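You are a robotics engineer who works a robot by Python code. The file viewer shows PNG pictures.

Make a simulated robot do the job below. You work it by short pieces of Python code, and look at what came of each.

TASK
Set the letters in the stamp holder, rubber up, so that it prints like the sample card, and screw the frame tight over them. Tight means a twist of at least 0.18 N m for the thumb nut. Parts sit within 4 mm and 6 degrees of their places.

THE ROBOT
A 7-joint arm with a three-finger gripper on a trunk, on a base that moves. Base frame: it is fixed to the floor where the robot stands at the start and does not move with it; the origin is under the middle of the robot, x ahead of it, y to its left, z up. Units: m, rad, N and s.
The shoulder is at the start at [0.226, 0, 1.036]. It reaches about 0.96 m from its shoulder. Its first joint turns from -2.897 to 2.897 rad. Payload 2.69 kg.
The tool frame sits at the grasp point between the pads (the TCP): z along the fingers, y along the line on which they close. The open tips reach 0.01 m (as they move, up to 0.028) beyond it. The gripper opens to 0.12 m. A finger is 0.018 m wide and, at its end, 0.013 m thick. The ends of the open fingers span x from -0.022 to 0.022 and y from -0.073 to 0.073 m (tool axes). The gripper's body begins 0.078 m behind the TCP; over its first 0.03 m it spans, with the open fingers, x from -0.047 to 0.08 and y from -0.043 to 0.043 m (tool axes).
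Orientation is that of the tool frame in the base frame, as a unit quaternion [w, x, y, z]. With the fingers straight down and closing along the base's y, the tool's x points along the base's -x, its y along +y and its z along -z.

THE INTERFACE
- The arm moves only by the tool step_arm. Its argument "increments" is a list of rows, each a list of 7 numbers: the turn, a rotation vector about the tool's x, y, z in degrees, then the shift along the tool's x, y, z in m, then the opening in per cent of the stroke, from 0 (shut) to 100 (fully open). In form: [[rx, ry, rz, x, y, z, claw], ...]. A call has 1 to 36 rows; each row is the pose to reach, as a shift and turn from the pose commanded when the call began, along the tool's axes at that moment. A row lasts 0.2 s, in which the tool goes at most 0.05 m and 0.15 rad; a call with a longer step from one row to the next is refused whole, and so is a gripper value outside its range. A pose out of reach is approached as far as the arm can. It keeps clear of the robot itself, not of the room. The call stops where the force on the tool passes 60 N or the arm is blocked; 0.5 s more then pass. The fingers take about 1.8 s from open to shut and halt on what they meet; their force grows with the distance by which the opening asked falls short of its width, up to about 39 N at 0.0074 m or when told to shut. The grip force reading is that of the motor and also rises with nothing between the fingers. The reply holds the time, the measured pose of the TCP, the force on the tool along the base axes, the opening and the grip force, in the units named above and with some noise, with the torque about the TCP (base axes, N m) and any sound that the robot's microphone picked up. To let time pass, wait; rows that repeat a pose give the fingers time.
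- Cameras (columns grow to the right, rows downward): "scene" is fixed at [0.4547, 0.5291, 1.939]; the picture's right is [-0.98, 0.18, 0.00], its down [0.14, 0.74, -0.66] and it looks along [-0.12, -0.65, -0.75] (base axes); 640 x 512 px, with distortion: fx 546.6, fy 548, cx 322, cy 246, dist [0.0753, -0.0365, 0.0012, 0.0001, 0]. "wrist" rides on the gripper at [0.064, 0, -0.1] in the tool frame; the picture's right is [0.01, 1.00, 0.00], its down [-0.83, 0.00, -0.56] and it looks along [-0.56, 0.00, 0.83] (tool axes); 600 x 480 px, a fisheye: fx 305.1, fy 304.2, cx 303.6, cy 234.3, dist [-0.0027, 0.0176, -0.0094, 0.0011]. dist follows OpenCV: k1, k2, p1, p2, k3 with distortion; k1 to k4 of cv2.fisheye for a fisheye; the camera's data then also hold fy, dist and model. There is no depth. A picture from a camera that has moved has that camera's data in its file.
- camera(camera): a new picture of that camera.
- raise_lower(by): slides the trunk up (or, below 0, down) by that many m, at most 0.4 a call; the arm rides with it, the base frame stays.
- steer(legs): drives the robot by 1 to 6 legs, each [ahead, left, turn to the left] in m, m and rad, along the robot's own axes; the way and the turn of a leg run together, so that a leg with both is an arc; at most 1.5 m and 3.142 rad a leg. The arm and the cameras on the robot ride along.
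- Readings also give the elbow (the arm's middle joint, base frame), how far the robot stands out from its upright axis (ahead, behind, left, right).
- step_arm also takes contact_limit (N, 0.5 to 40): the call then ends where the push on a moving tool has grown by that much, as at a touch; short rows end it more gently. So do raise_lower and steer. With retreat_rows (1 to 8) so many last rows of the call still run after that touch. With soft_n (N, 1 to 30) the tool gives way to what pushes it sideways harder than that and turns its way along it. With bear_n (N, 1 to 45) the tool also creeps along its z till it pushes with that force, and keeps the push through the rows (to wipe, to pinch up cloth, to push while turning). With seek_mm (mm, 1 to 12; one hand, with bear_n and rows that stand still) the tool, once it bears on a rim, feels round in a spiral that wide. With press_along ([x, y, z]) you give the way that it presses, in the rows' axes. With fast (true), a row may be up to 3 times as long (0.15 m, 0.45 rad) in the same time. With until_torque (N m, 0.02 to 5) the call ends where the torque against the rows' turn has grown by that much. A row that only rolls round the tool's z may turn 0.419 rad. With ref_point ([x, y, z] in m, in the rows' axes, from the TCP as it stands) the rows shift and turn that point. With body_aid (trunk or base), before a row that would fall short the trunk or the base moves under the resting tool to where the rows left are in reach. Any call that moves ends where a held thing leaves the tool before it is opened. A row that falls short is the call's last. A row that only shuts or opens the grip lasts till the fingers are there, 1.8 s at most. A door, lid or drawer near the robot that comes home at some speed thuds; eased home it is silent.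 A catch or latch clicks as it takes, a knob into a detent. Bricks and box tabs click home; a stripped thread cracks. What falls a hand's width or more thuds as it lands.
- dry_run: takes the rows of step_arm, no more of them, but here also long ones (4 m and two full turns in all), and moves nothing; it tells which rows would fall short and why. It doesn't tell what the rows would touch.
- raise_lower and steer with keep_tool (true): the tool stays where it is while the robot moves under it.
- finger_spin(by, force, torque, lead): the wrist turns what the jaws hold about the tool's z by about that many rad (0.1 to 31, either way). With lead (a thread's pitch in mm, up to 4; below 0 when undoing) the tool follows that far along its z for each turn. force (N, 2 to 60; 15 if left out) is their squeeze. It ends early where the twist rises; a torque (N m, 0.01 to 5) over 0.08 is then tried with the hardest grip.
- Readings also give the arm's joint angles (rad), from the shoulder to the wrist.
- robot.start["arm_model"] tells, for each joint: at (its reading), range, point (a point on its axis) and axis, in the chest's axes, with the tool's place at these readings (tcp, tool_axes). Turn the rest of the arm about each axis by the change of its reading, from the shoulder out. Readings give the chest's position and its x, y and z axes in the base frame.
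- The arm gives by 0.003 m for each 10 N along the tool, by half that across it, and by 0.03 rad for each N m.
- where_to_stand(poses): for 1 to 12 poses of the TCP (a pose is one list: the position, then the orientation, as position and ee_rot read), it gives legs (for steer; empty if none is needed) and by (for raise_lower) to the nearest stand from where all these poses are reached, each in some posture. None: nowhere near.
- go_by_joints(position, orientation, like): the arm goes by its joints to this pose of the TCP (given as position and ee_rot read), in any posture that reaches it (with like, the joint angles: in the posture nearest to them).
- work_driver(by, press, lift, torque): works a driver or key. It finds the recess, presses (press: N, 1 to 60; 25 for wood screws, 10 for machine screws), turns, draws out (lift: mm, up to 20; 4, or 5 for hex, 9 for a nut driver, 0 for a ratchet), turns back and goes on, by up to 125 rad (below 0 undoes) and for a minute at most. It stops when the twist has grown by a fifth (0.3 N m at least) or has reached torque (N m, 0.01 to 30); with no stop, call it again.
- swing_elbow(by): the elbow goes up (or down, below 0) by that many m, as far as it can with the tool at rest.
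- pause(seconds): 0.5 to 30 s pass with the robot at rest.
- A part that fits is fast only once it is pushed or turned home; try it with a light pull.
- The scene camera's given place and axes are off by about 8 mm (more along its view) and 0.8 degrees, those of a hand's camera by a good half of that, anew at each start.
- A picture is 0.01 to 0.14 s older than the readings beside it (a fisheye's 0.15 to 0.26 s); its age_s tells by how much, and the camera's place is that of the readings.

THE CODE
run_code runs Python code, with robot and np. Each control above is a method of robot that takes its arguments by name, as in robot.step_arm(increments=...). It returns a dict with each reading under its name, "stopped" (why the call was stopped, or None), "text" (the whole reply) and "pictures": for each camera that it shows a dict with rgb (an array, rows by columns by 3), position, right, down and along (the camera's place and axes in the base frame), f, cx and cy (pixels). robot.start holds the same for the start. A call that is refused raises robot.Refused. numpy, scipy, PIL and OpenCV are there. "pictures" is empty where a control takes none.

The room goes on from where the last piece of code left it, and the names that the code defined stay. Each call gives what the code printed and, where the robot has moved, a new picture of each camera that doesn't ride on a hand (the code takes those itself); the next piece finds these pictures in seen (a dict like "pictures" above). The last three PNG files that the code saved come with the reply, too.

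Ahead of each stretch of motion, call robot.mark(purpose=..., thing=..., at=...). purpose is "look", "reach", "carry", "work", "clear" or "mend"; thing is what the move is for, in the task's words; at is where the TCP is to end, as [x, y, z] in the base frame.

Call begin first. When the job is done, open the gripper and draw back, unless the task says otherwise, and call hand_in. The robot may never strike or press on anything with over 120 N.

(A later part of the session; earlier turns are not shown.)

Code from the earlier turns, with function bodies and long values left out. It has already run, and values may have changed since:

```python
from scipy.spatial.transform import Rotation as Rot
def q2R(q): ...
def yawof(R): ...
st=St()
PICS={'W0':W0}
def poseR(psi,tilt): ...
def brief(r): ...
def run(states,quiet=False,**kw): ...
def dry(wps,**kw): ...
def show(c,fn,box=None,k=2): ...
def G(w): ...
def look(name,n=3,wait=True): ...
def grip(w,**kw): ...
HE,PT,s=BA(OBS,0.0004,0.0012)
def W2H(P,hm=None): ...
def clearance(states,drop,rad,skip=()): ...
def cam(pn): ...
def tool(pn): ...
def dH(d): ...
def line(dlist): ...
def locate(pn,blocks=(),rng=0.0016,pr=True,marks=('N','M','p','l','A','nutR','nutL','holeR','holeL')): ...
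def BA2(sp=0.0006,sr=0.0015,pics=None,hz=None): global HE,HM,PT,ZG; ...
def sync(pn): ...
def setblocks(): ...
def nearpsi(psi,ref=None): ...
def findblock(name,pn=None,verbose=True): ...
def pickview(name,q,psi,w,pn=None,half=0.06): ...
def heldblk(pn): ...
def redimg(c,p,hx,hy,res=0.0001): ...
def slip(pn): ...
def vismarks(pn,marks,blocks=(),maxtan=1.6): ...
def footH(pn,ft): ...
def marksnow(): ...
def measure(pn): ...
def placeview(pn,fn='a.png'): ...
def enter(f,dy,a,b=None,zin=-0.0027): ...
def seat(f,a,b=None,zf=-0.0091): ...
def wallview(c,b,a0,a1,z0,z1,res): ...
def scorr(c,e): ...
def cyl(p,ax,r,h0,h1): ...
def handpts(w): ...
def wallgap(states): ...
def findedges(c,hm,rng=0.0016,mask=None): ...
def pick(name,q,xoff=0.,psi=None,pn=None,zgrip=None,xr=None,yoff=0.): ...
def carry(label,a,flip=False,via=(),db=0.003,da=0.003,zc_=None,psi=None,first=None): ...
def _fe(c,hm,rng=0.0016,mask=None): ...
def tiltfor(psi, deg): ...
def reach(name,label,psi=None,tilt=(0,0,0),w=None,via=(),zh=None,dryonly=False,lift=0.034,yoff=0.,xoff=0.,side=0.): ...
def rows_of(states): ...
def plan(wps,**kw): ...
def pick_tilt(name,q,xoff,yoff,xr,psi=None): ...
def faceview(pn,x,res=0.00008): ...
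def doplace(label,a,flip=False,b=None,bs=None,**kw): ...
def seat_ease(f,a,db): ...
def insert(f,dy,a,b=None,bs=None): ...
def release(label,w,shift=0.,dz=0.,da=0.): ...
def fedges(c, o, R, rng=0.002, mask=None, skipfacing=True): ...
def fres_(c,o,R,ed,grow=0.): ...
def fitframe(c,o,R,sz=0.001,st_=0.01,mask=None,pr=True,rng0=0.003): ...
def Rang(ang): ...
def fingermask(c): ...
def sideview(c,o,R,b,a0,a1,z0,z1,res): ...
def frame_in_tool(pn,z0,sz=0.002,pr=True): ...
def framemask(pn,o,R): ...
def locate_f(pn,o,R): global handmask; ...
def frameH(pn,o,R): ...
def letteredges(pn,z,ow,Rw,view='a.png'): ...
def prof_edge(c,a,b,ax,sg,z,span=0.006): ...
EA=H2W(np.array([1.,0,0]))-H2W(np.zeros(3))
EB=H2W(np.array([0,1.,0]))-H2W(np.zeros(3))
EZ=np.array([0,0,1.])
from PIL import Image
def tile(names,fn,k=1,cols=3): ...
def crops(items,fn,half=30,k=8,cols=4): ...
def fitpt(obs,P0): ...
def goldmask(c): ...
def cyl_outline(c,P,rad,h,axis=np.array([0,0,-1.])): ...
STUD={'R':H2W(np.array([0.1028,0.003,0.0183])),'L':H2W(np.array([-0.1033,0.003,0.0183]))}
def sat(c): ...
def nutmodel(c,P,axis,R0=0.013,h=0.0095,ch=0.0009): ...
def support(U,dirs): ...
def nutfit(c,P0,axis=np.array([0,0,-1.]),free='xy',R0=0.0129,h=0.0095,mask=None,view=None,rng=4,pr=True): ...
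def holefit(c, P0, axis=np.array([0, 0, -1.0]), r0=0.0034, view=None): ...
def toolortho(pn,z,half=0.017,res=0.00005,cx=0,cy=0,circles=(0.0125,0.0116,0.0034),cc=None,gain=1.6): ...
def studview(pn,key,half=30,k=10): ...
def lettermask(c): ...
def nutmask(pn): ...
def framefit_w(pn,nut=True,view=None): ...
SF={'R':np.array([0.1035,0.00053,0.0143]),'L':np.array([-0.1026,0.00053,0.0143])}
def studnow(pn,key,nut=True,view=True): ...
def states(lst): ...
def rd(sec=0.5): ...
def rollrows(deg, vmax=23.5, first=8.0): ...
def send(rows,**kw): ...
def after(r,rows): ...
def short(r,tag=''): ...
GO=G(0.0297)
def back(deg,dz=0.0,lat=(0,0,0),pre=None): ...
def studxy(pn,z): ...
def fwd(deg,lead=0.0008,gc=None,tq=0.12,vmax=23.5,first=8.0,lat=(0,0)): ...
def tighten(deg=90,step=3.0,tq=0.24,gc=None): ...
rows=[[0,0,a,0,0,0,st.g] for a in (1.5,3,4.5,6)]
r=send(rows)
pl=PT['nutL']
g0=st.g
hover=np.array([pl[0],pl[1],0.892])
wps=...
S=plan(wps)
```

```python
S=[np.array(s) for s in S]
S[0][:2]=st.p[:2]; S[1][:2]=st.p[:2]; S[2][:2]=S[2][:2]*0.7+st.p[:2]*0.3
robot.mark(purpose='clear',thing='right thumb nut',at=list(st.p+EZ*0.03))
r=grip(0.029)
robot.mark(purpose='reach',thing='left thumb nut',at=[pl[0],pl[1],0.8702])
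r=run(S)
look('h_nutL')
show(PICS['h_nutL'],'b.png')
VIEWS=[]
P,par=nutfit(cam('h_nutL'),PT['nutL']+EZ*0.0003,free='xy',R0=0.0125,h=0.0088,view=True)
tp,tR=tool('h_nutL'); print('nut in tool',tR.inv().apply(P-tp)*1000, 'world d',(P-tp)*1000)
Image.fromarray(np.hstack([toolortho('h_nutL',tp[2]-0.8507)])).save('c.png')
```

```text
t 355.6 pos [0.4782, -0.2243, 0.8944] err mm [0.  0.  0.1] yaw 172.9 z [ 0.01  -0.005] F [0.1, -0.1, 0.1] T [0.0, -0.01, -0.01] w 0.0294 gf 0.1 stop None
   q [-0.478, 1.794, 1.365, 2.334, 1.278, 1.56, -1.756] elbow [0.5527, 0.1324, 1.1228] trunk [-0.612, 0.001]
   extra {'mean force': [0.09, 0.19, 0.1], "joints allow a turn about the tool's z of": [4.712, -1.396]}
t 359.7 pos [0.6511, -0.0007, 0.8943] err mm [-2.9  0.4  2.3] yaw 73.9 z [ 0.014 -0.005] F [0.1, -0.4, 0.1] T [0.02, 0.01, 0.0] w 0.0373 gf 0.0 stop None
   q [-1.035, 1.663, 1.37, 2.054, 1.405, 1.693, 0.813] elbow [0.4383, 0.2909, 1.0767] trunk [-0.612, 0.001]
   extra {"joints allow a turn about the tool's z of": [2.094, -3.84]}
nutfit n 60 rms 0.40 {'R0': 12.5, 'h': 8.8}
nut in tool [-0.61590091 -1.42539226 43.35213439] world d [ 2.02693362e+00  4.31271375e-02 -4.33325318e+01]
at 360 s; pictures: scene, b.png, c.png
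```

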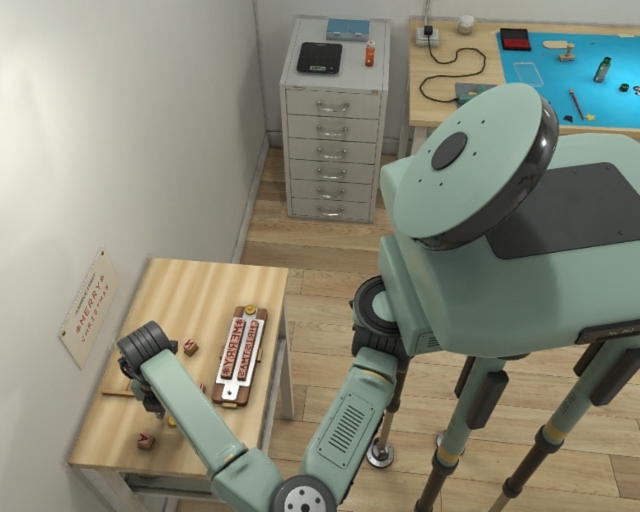

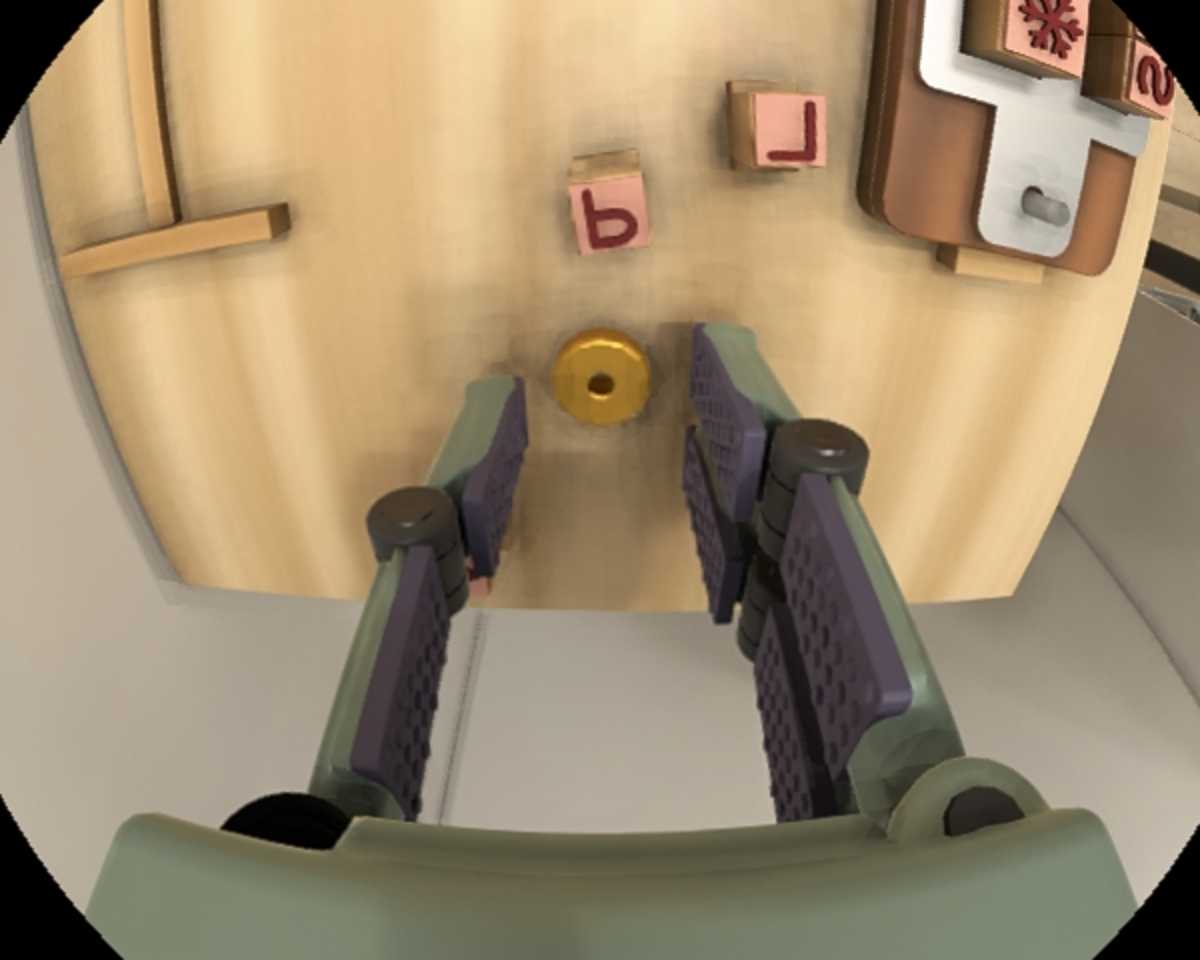

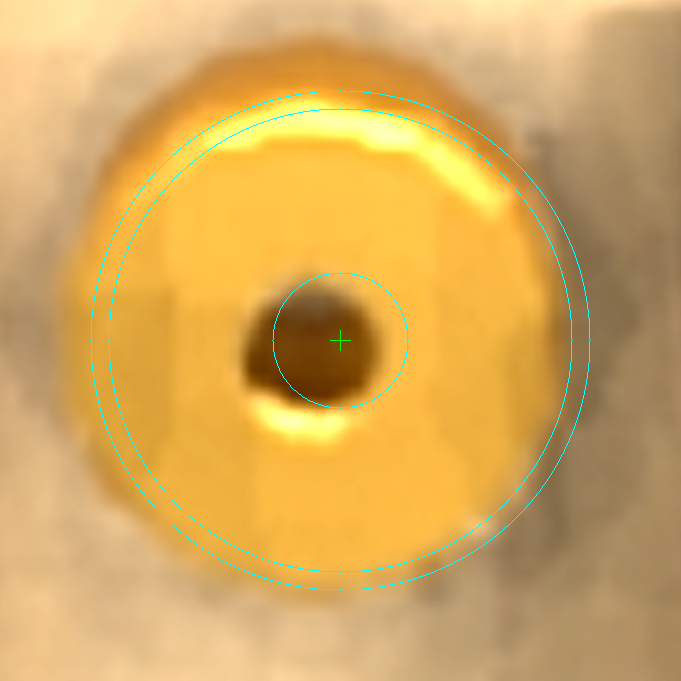

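```python
def set_lean(zx,zy):
    # the commanded tool z leans by (zx,zy): tell the planner so that the next rows take it out
    v=np.cross([0,0,-1.],[zx,zy,-1.]); st.R=Rot.from_rotvec(v)*poseR(st.psi,np.zeros(3))
set_lean(0.0125,-0.004); print(st.R.apply([0,0,1]))
d=np.array([0.0023,0.0,-0.0238])
S=plan([dict(p=st.p+d*np.array([1,1,0.45]),g=G(0.036)),dict(p=st.p+d,g=G(0.034))])
rows=np.array(rows_of(S)); print(np.round(rows,4))
assert abs(np.hypot(rows[-1,0],rows[-1,1])-0.75)<0.1
r=run(S)
r=grip(0.0208)
look('c_nutL')
show(PICS['c_nutL'],'b.png')
Image.fromarray(np.hstack([toolortho('c_nutL',z) for z in (0.0185,0.0195)])).save('c.png')
```

```text
[ 0.01249964 -0.00399989 -0.99991388]
[[-7.51700e-01 -2.03000e-02 -0.00000e+00 -5.00000e-04 -1.50000e-03
   1.13000e-02  3.00000e+01]
 [-7.51700e-01 -2.03000e-02  0.00000e+00 -7.00000e-04 -1.90000e-03
   2.38000e-02  2.83333e+01]]
t 360.9 pos [0.6541, -0.0013, 0.8693] err mm [-2.2 -0.2  1.1] yaw 73.9 z [0. 0.] F [0.2, -0.5, -0.5] T [0.01, 0.0, 0.02] w 0.0344 gf 0.1 stop None
   q [-1.028, 1.635, 1.422, 2.051, 1.442, 1.672, 0.817] elbow [0.4412, 0.2881, 1.0627] trunk [-0.612, 0.001]
   extra {"joints allow a turn about the tool's z of": [2.094, -3.84]}
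t 361.7 pos [0.654, -0.0013, 0.8694] err mm [-2.3 -0.2  1.2] yaw 73.9 z [0. 0.] F [-0.3, 0.5, -0.2] T [-0.04, 0.03, -0.01] w 0.0241 gf 13.1 stop None
   q [-1.028, 1.635, 1.422, 2.051, 1.442, 1.672, 0.817] elbow [0.4412, 0.2881, 1.0627] trunk [-0.612, 0.001]
   extra {'mean force': [-0.17, 0.03, -0.04], "joints allow a turn about the tool's z of": [2.094, -3.84]}
at 362 s; pictures: scene, b.png, c.png
```

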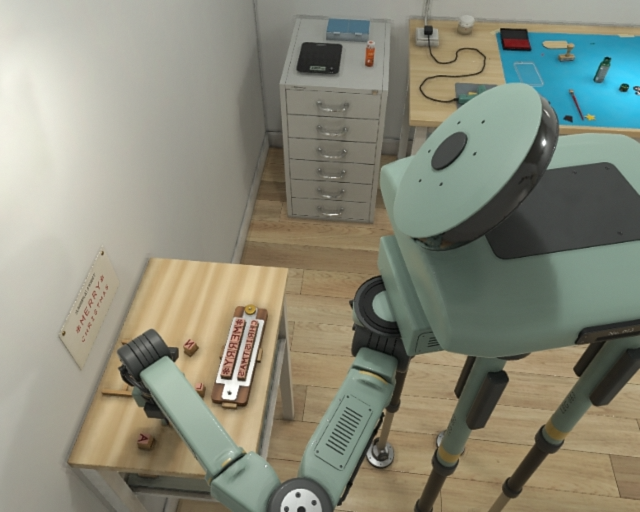

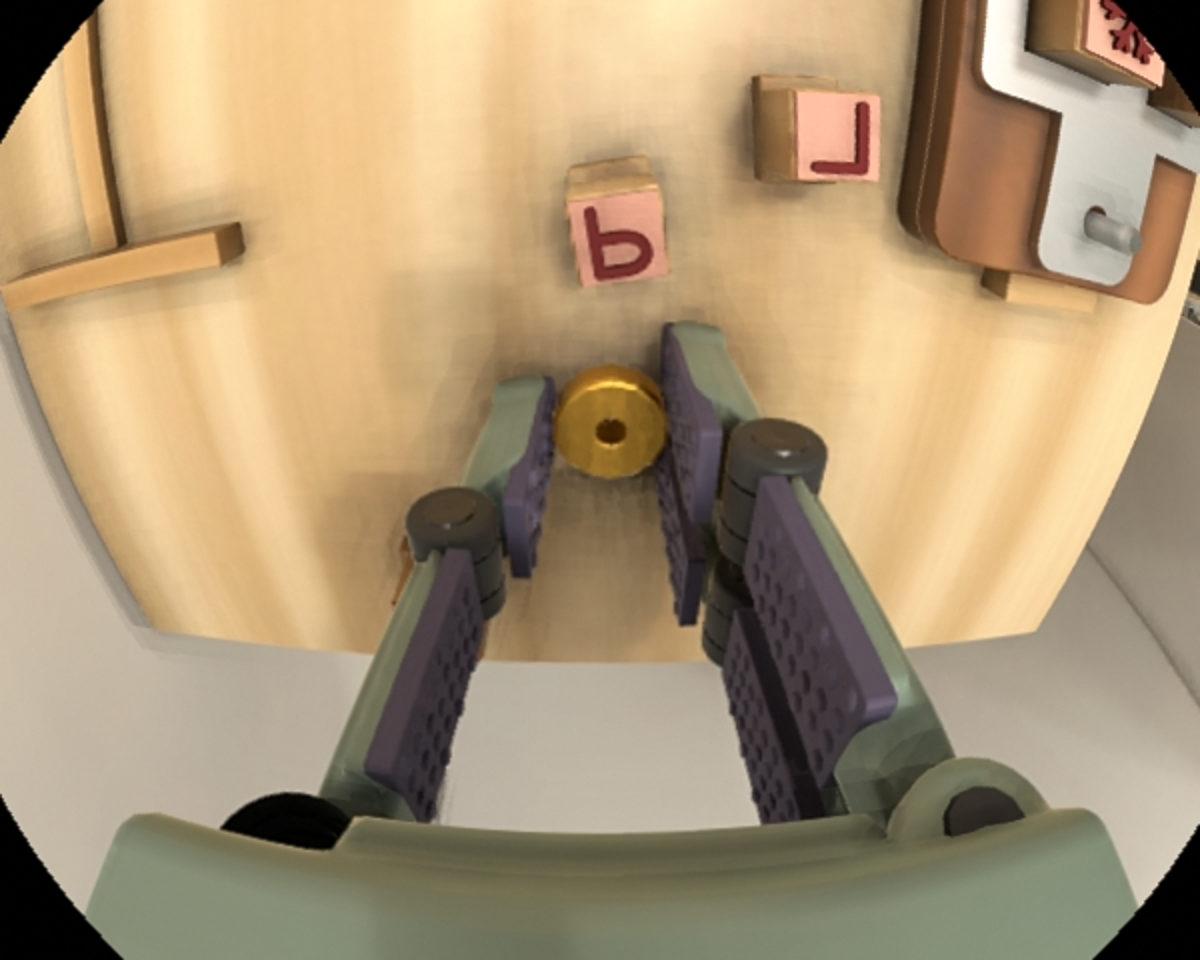

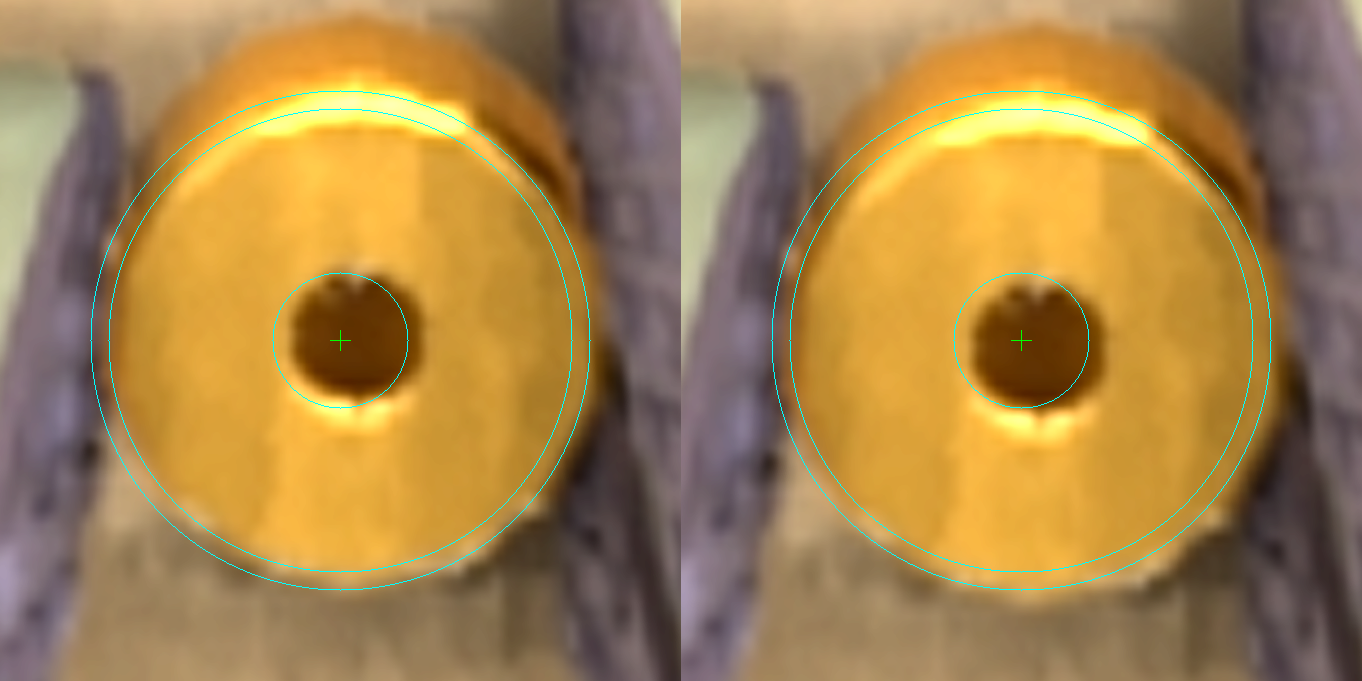

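```python
st.p=st.p+np.array([-0.0025,0,0.0005])
tgt=STUD['L']+EZ*(0.0278+0.034)+EB*0.001
wps=[dict(p=st.p+EZ*0.050,psi=75),dict(p=np.r_[st.p[:2]*0.45+tgt[:2]*0.55,tgt[2]+0.002],psi=79),dict(p=tgt,psi=82)]
S=plan(wps)
for s in S: print(np.round(W2H(s[:3])*1000,1),np.round(s[3:],1))
print(clearance(S,0.031,0.024))
dry(wps)
cl=clearance(S,0.031,0.024)
assert cl[0]>0.003
robot.mark(purpose='carry',thing='left thumb nut',at=list(STUD['L']+EZ*0.020))
r=run(S)
look('p_nutL')
show(PICS['p_nutL'],'b.png')
studnow('p_nutL','L')
Image.fromarray(toolortho('p_nutL',0.0187)).save('c.png')
```

```text
[-161.4  107.5   18.2] [73.9  0.   0.   0.  17.3]
[-160.1  105.2   32.5] [74.4  0.   0.   0.  17.3]
[-153.9   94.2   50.3] [75.5  0.   0.   0.  17.3]
[-142.7   74.2   68.4] [77.2  0.   0.   0.  17.3]
[-127.1   46.4   77.3] [79.2  0.   0.   0.  17.3]
[-114.1   23.3   80.2] [80.7  0.   0.   0.  17.3]
[-106.1    9.    80.3] [81.7  0.   0.   0.  17.3]
[-103.3    4.    80.1] [82.   0.   0.   0.  17.3]
(0.0041, 'p')
8 rows every row is in reach
t 364.2 pos [0.5386, -0.0272, 0.938] err mm [0.5 0.7 1.6] yaw 81.8 z [-0.004  0.005] F [0.3, 0.0, -0.5] T [-0.04, 0.04, -0.01] w 0.0241 gf 12.8 stop None
   q [-1.143, 1.798, 1.222, 2.353, 1.162, 1.653, 0.449] elbow [0.3998, 0.3003, 1.1326] trunk [-0.612, 0.001]
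   extra {"joints allow a turn about the tool's z of": [2.618, -1.571]}
frame fit [  1.14   0.79   0.95   0.76  -1.   -24.47   0.1 ] {0: (13, 0.02), 5: (14, -0.02), 12: (2, -0.02), 13: (2, 0.02), 14: (5, -0.02), 15: (4, -0.01)}
stud in tool [ 2.28 -1.94 61.61] world d [  1.44  -2.37 -61.62]
at 365 s; pictures: scene, b.png, n.png, c.png
```

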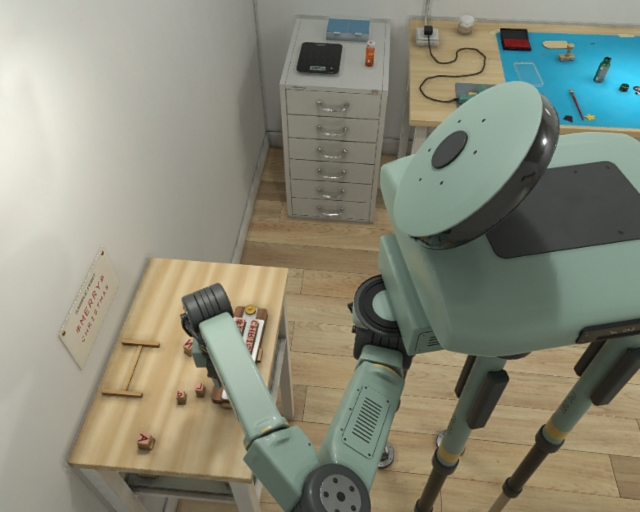

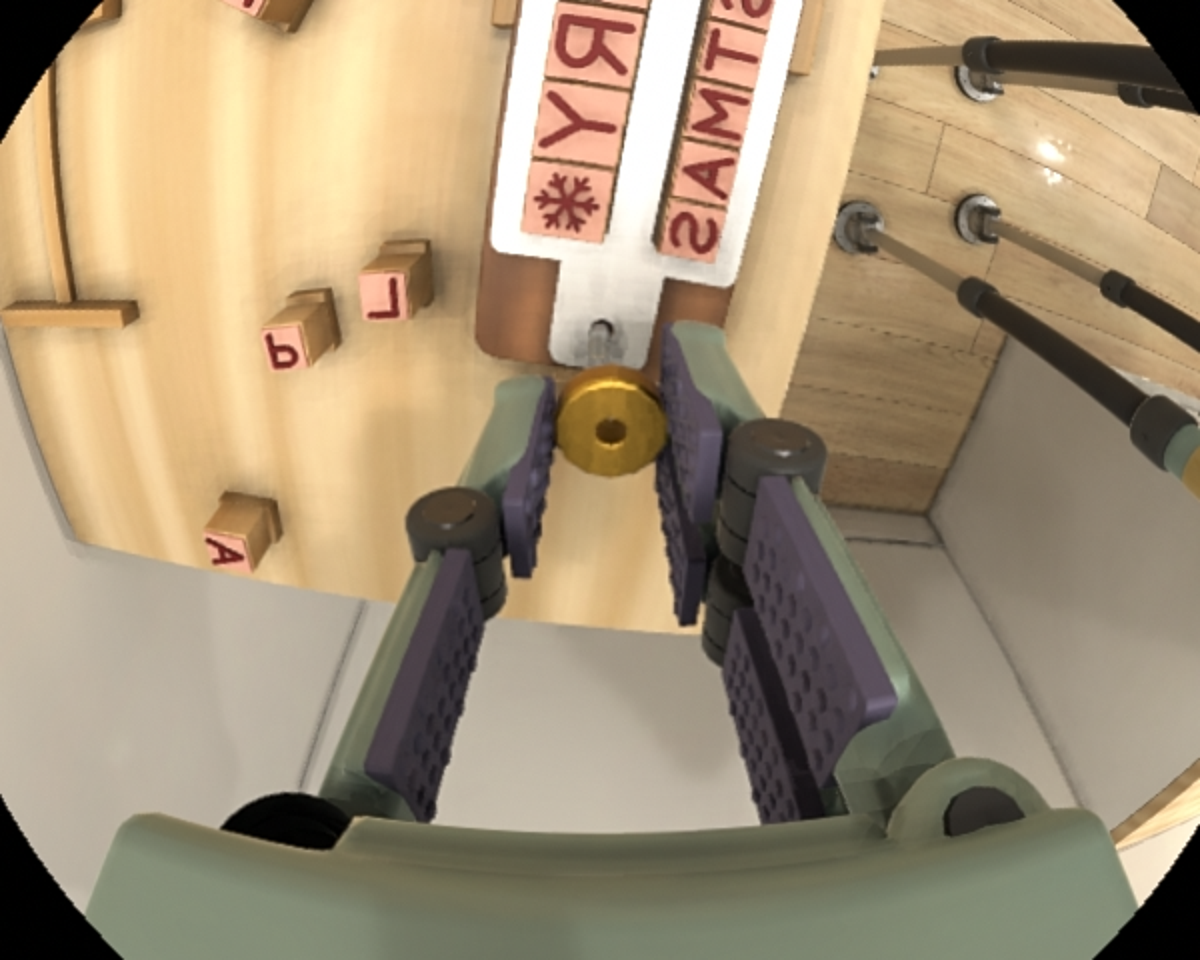

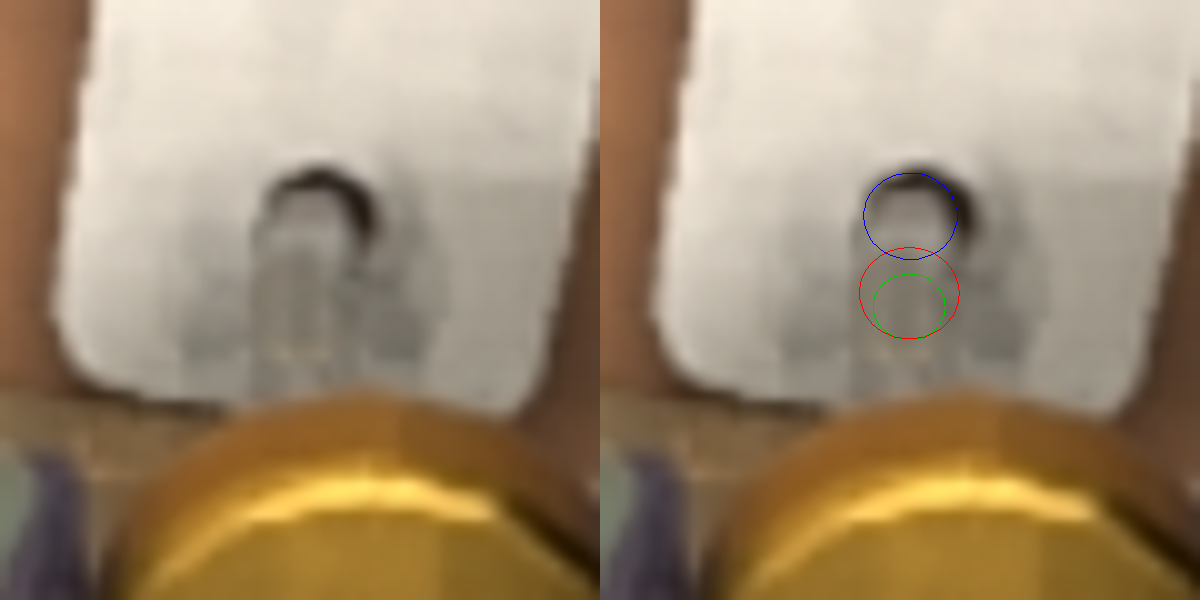

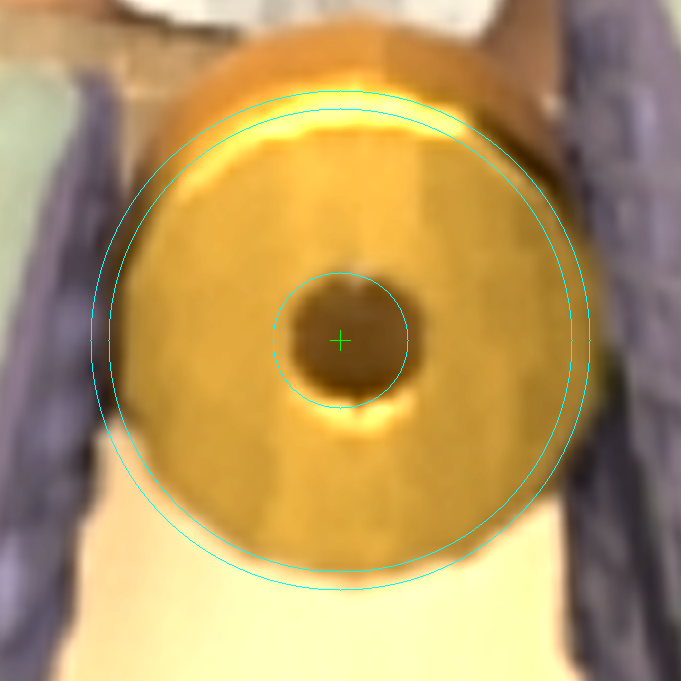

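```python
SF['L']=np.array([-0.1035,0.00085,0.0143])
dW,t=studnow('p_nutL','L')
tp,tR=tool('p_nutL'); nutb=tR.apply([-0.0002,0.00085,0.030])
d=dW-nutb; d[2]=-0.0285; print(d*1000)
S=plan([dict(p=st.p+d*np.array([1,1,0.6])),dict(p=st.p+d)])
r=run(S)
look('p_nutL2')
dW,t=studnow('p_nutL2','L',view=False)
tp,tR=tool('p_nutL2'); nutb=tR.apply([-0.0002,0.00085,0.030]); print((dW-nutb)*1000)
show(PICS['p_nutL2'],'b.png')
```

```text
frame fit [  1.14   0.79   0.95   0.76  -1.   -24.47   0.1 ] {0: (13, 0.02), 5: (14, -0.02), 12: (2, -0.02), 13: (2, 0.02), 14: (5, -0.02), 15: (4, -0.01)}
stud in tool [ 1.45 -2.41 61.61] world d [  2.02  -1.61 -61.62]
[  2.90863894  -2.00825386 -28.5       ]
t 365.6 pos [0.5412, -0.0285, 0.9089] err mm [0.2 1.5 1. ] yaw 81.8 z [-0.004  0.005] F [-0.8, 0.0, -1.1] T [0.02, -0.02, -0.02] w 0.0241 gf 12.7 stop None
   q [-1.134, 1.77, 1.3, 2.377, 1.237, 1.614, 0.438] elbow [0.4034, 0.3046, 1.1178] trunk [-0.612, 0.001]
   extra {"joints allow a turn about the tool's z of": [2.618, -1.92]}
frame fit [  1.01   0.84   0.58   0.16   0.5  -23.98   0.12] {0: (12, 0.02), 5: (1, -0.05), 12: (2, -0.01), 13: (2, 0.01), 14: (3, -0.04)}
stud in tool [-0.04  0.63 32.93] world d [ -0.69   0.22 -32.92]
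[ 0.18592538 -0.18467348 -2.92674016]
at 366 s; pictures: scene, n.png, b.png
```

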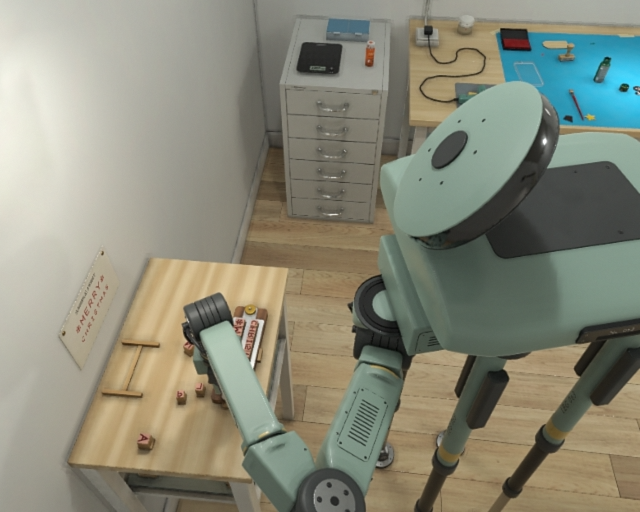

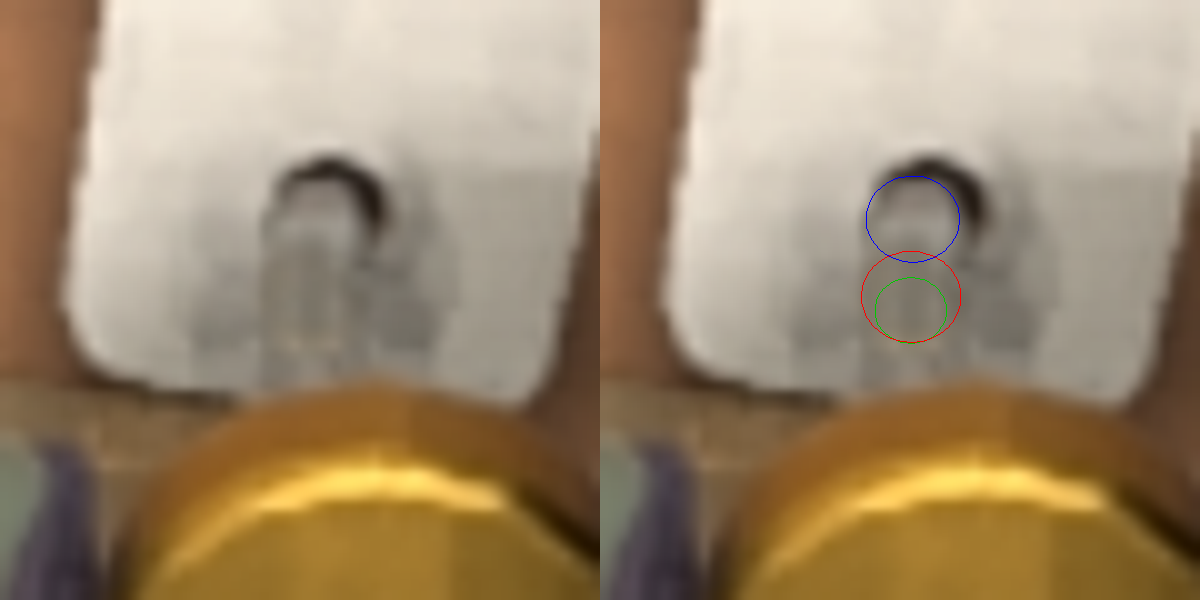

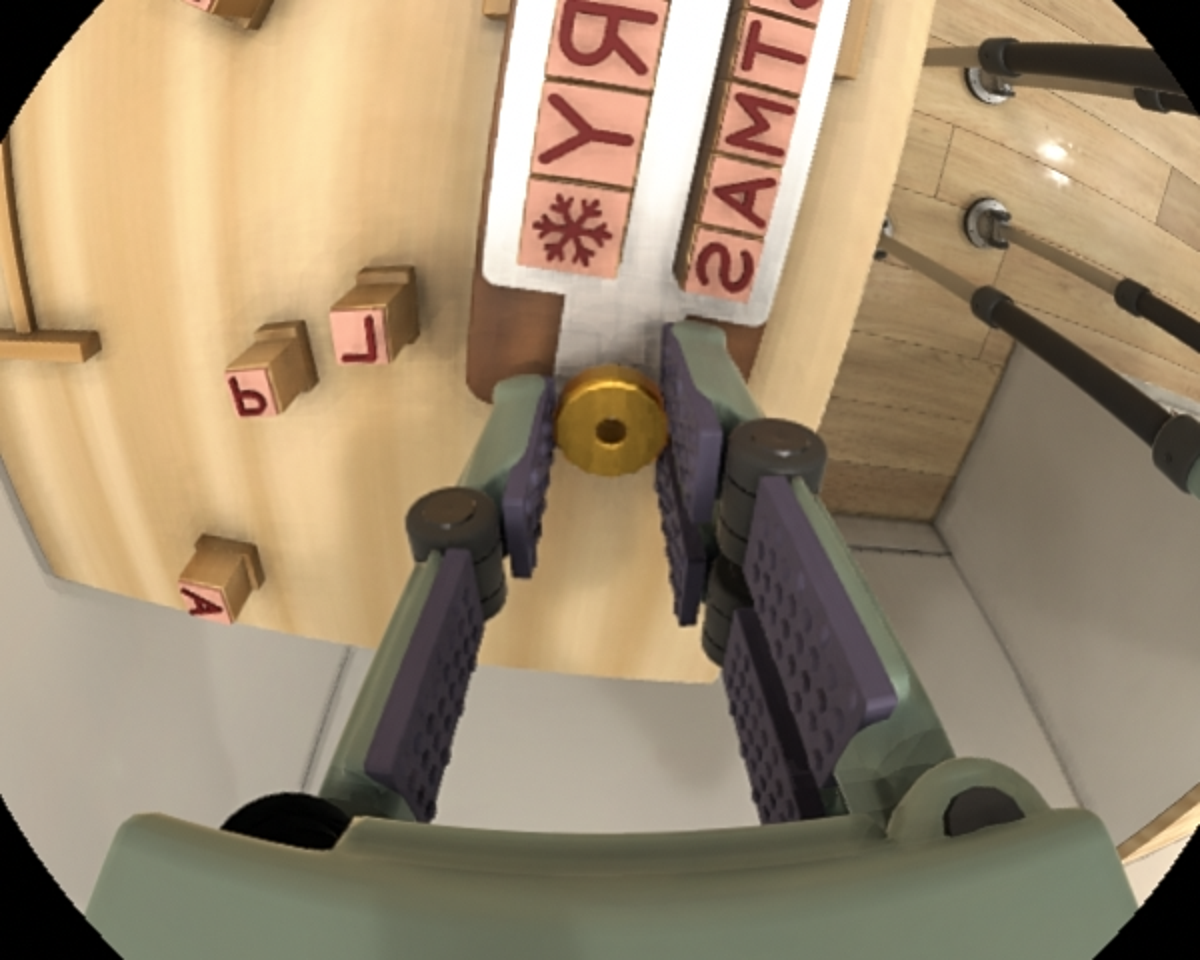

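```python
d0=np.array([0.0001,-0.0001,0])
S=states([(d0-EZ*z,0) for z in (0.0015,0.0035,0.006,0.0085,0.0105,0.012,0.013)])
r=run(S,quiet=True,contact_limit=5.0); brief(r)
rd()
look('e_nutL',wait=False)
studnow('e_nutL','L',view=False)
Image.fromarray(toolortho('e_nutL',0.0187)).save('c.png')
```

```text
t 367.9 pos [0.5418, -0.0295, 0.8962] err mm [0.7 0.6 1.3] yaw 82.3 z [-0.003  0.003] F [-1.0, 1.0, 0.1] T [0.01, 0.06, -0.02] w 0.0241 gf 12.4 stop None
   q [-1.134, 1.759, 1.332, 2.386, 1.267, 1.599, 0.428] elbow [0.4048, 0.3046, 1.1157] trunk [-0.612, 0.001]
   extra {"joints allow a turn about the tool's z of": [2.618, -2.269]}
pause pos [0.5418, -0.0295, 0.8962] meanF [-1.6, 0.64, -0.64] T [-0.01, 0.01, 0.0] w 0.0241 gf 12.9 
frame fit [  1.05   0.66   0.15   0.19   0.44 -25.21  -0.  ] {0: (12, -0.01), 12: (1, 0.0), 14: (2, -0.04)}
stud in tool [-0.22  1.18 21.74] world d [ -1.19   0.44 -21.74]
at 368 s; pictures: scene, c.png
```

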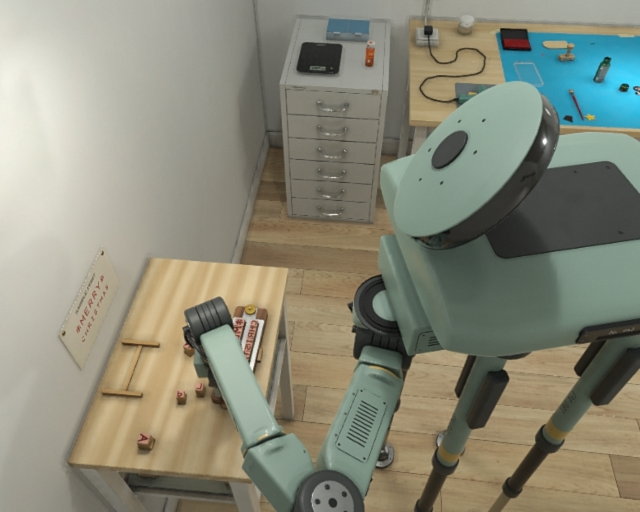

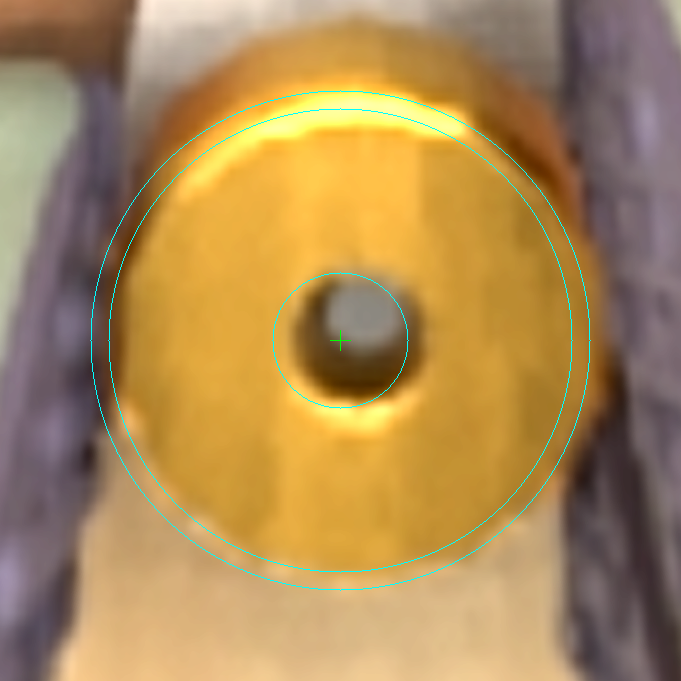

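```python
robot.mark(purpose='work',thing='left thumb nut',at=list(st.p-EZ*0.003))
A=rollrows(142); lat=st.R.inv().apply([-0.0003,0.0001,0])
rows=[[0,0,0,lat[0],lat[1],0.0008,st.g]]+[[0,0,a,lat[0],lat[1],0.0009+0.0008*a/360,st.g] for a in A]
r=send(rows,until_torque=0.12); after(r,rows); short(r); print(r['joint angles'])
rd()
look('t_L1',wait=False)
print(studxy('t_L1',0.0187))
Image.fromarray(toolortho('t_L1',0.0187)).save('c.png')
show(PICS['t_L1'],'b.png')
```

```text
t 370.8 psi -60.0 pos [0.5389, -0.0283, 0.8942] F [-5.8, 1.4, -0.5] T [0.03, 0.17, 0.03] w 0.0241 gf 12.4 stop None []
[-1.093, 1.609, 1.264, 2.386, 1.314, 1.752, 2.862]
pause pos [0.5389, -0.0283, 0.8942] meanF [-5.97, 1.92, -0.03] T [0.07, 0.17, 0.03] w 0.0241 gf 13.1 
(array([0.00073948, 0.00080307]), np.float64(1.8489586738523691))
at 371 s; pictures: scene, c.png, b.png
```

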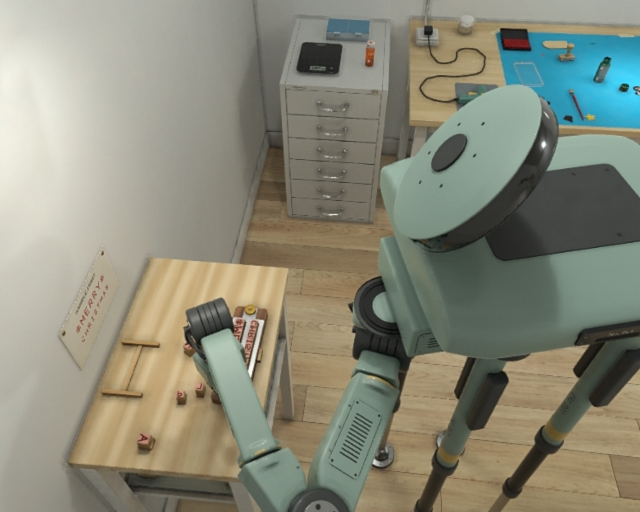

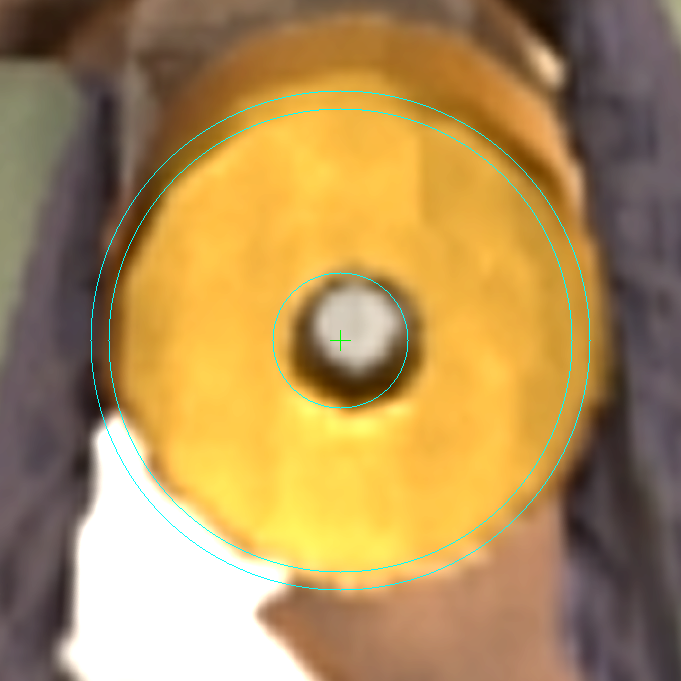

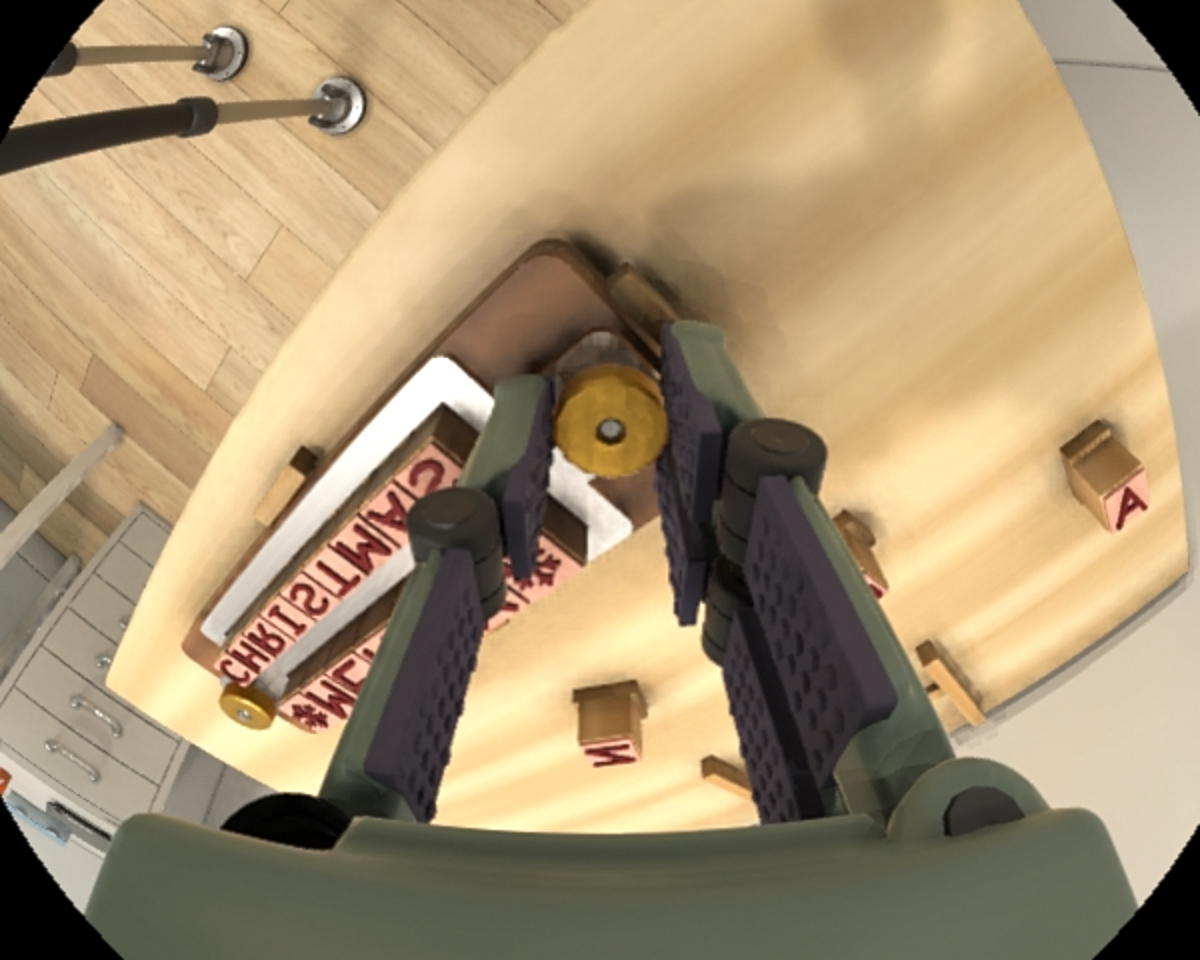

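```python
GO=G(0.0292)
def back(deg,dz=0.0,lat=(0,0,0)):
    A=rollrows(-deg); l=st.R.inv().apply(np.array(lat,float))
    rows=[[0,0,0,0,0,0,GO]]+[[0,0,a,l[0],l[1],dz*a/A[-1],GO] for a in A]
    r=send(rows); after(r,rows); short(r,'back'); return r
ZT=0.0202; ims=[]
def relief(r):
    F=np.array(r.get('mean force',r['force']))[:2]
    return np.r_[F*0.00012,0] if np.hypot(*F)>2.5 else np.zeros(3)
r=st.last
for k in range(5):
    r=back(142,dz=-0.00022,lat=relief(r)); ZT-=0.0001
    last='o_L%d'%k; look(last,n=1,wait=False); ims.append(toolortho(last,ZT,res=0.0001))
    xy,rad=studxy(last,ZT); e=xy-np.array([0.0,0.0002]); print('  off',np.round(e*1000,2),'rad %.2f'%rad)
    lat=tuple(0.6*e) if (np.hypot(*e)>0.0011 and np.hypot(*e)<0.004 and 1.2<rad<3.2) else (0,0)
    r=fwd(142,lat=lat)
    if r['stopped']: break
look('t_Lx')
studnow('t_Lx','L',view=False)
Image.fromarray(np.hstack(ims+[toolortho('t_Lx',ZT,res=0.0001)])).save('c.png')
show(PICS['t_Lx'],'b.png')
```

```text
back t 374.3 psi 82.0 pos [0.5422, -0.0289, 0.8936] F [0.0, 0.3, 0.6] T [0.0, 0.0, 0.0] w 0.0286 gf 0.1 stop None []
  off [-1.52  0.53] rad 1.85
fwd t 377.5 psi -60.0 pos [0.5399, -0.0296, 0.8946] F [-3.9, -3.4, -0.4] T [0.01, 0.0, 0.02] w 0.0243 gf 11.1 stop None []
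back t 380.6 psi 82.0 pos [0.5402, -0.0291, 0.8951] F [0.2, -0.1, -0.3] T [0.03, -0.03, -0.01] w 0.0295 gf 0.1 stop None []
  off [-0.67 -0.05] rad 1.89
fwd t 383.2 psi -60.0 pos [0.5401, -0.0275, 0.8946] F [-4.3, -2.1, 1.1] T [0.01, 0.06, 0.04] w 0.0245 gf 13.1 stop None []
back t 385.9 psi 82.0 pos [0.5401, -0.028, 0.8948] F [0.4, 0.3, 0.2] T [0.01, -0.04, -0.01] w 0.0296 gf 0.0 stop None []
  off [-0.13  0.16] rad 1.90
fwd t 388.5 psi -60.0 pos [0.5401, -0.0278, 0.8944] F [-0.8, -1.0, 0.2] T [-0.01, -0.01, 0.05] w 0.0247 gf 11.2 stop None []
back t 391.2 psi 82.0 pos [0.5388, -0.0293, 0.8952] F [0.0, 0.3, -0.1] T [-0.02, 0.03, 0.01] w 0.0287 gf 0.0 stop None []
  off [ 0.03 -0.92] rad 1.90
fwd t 393.8 psi -60.0 pos [0.539, -0.0289, 0.8948] F [-2.6, 1.2, -0.1] T [-0.01, 0.05, 0.01] w 0.0239 gf 10.7 stop None []
back t 396.5 psi 82.0 pos [0.5379, -0.0293, 0.8939] F [0.5, -1.0, 1.1] T [-0.02, 0.02, 0.02] w 0.0287 gf 0.0 stop None []
  off [-0.49 -1.09] rad 1.94
fwd t 399.3 psi -60.0 pos [0.539, -0.0276, 0.8931] F [-2.7, 0.2, 0.7] T [0.04, 0.04, 0.02] w 0.0245 gf 10.4 stop None []
frame fit [ 6.000e-01 -1.200e-01 -0.000e+00 -2.000e-02  4.000e-02 -2.871e+01
  0.000e+00] {0: (2, -0.0), 4: (2, 0.0), 11: (1, 0.0)}
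stud in tool [-1.15  0.51 18.64] world d [  0.93  -0.65 -18.64]
at 400 s; pictures: scene, b.png
```

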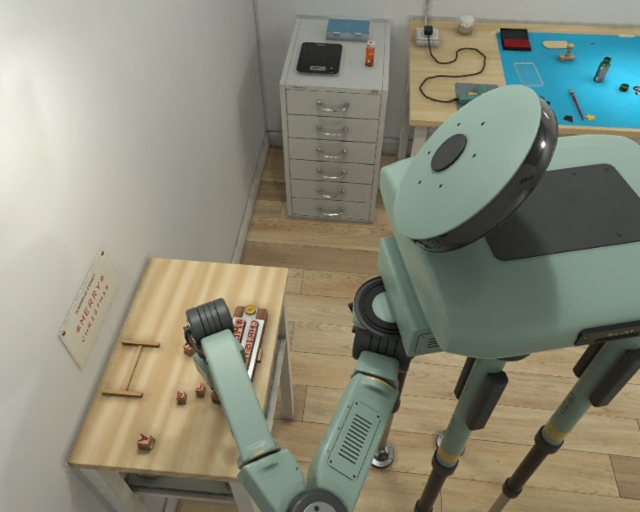

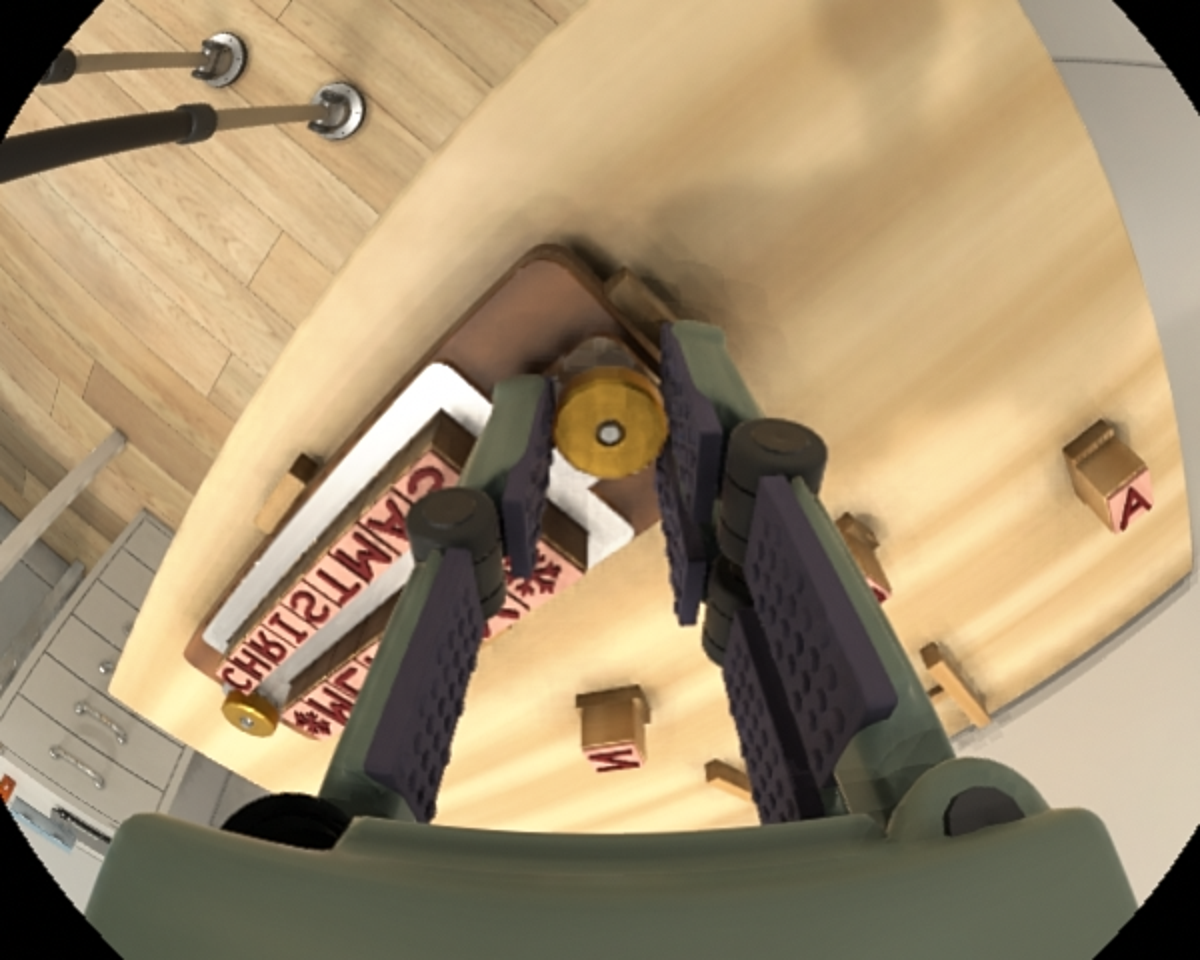

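```python
ZT=0.0187; ims=[]
r=st.last
for k in range(5,11):
    r=back(142,dz=-0.0005 if k<9 else -0.0003,lat=relief(r)); ZT+=0.00015
    last='o_L%d'%k; look(last,n=1,wait=False); ims.append(toolortho(last,ZT,res=0.0001))
    xy,rad=studxy(last,ZT); e=xy-np.array([0.0,0.0]); print('  off',np.round(e*1000,2),'rad %.2f'%rad)
    lat=tuple(0.6*e) if (np.hypot(*e)>0.0013 and np.hypot(*e)<0.004 and 1.2<rad<3.2) else (0,0)
    r=fwd(142,lat=lat,vmax=23.5 if k<8 else 16)
    if r['stopped']: break
look('t_Lx')
Image.fromarray(np.hstack(ims[-4:]+[toolortho('t_Lx',ZT,res=0.0001)])).save('c2.png')
show(PICS['t_Lx'],'b.png')
print(r['ee_rot'], q2R(r['ee_rot']).apply([0,0,1]))
```

```text
back t 402.4 psi 82.0 pos [0.5402, -0.0278, 0.895] F [0.0, 0.3, 0.5] T [0.03, -0.01, 0.03] w 0.0287 gf 0.0 stop None []
  off [-0.02 -0.09] rad 1.90
fwd t 405.0 psi -60.0 pos [0.5387, -0.03, 0.8943] F [-0.5, 0.1, 0.0] T [0.01, 0.09, 0.0] w 0.0244 gf 11.9 stop None []
back t 407.6 psi 82.0 pos [0.5392, -0.0286, 0.895] F [0.5, 0.3, -0.3] T [0.04, 0.0, 0.01] w 0.029 gf 0.0 stop None []
  off [-0.22 -0.05] rad 1.93
fwd t 410.1 psi -60.0 pos [0.5384, -0.028, 0.894] F [-3.5, 0.9, -0.1] T [-0.04, 0.12, 0.0] w 0.0242 gf 11.6 stop None []
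back t 412.8 psi 82.0 pos [0.5396, -0.0272, 0.8948] F [0.0, 0.2, 0.0] T [0.0, 0.02, 0.01] w 0.0289 gf 0.0 stop None []
  off [ 0.68 -0.28] rad 1.98
fwd t 415.6 psi -60.0 pos [0.5383, -0.0295, 0.8956] F [-0.3, -0.5, -1.1] T [0.01, 0.01, 0.04] w 0.0245 gf 11.3 stop None []
back t 418.3 psi 82.0 pos [0.5393, -0.0278, 0.8953] F [-0.9, -0.3, 0.8] T [0.0, 0.02, 0.0] w 0.029 gf 0.2 stop None []
  off [-0.8   0.33] rad 2.14
fwd t 421.6 psi -60.0 pos [0.5386, -0.0288, 0.8945] F [-0.8, 0.2, 0.3] T [-0.02, -0.01, -0.02] w 0.0245 gf 11.1 stop None []
back t 424.3 psi 82.0 pos [0.5392, -0.0286, 0.896] F [0.4, 0.3, 0.3] T [0.02, -0.01, 0.01] w 0.0287 gf 0.2 stop None []
  off [0.02 0.03] rad 2.08
fwd t 426.3 psi 47.6 pos [0.5389, -0.0285, 0.8961] F [1.1, -1.6, -0.3] T [-0.03, 0.01, -0.05] w 0.0241 gf 11.8 stop stopped in row 5: the torque grew by the amount asked; the commanded pose is now the measured one []
[-0.003, -0.404, 0.915, 0.0] [-0.00548753 -0.00242291 -0.99998201]
at 427 s; pictures: scene, c2.png, b.png
```

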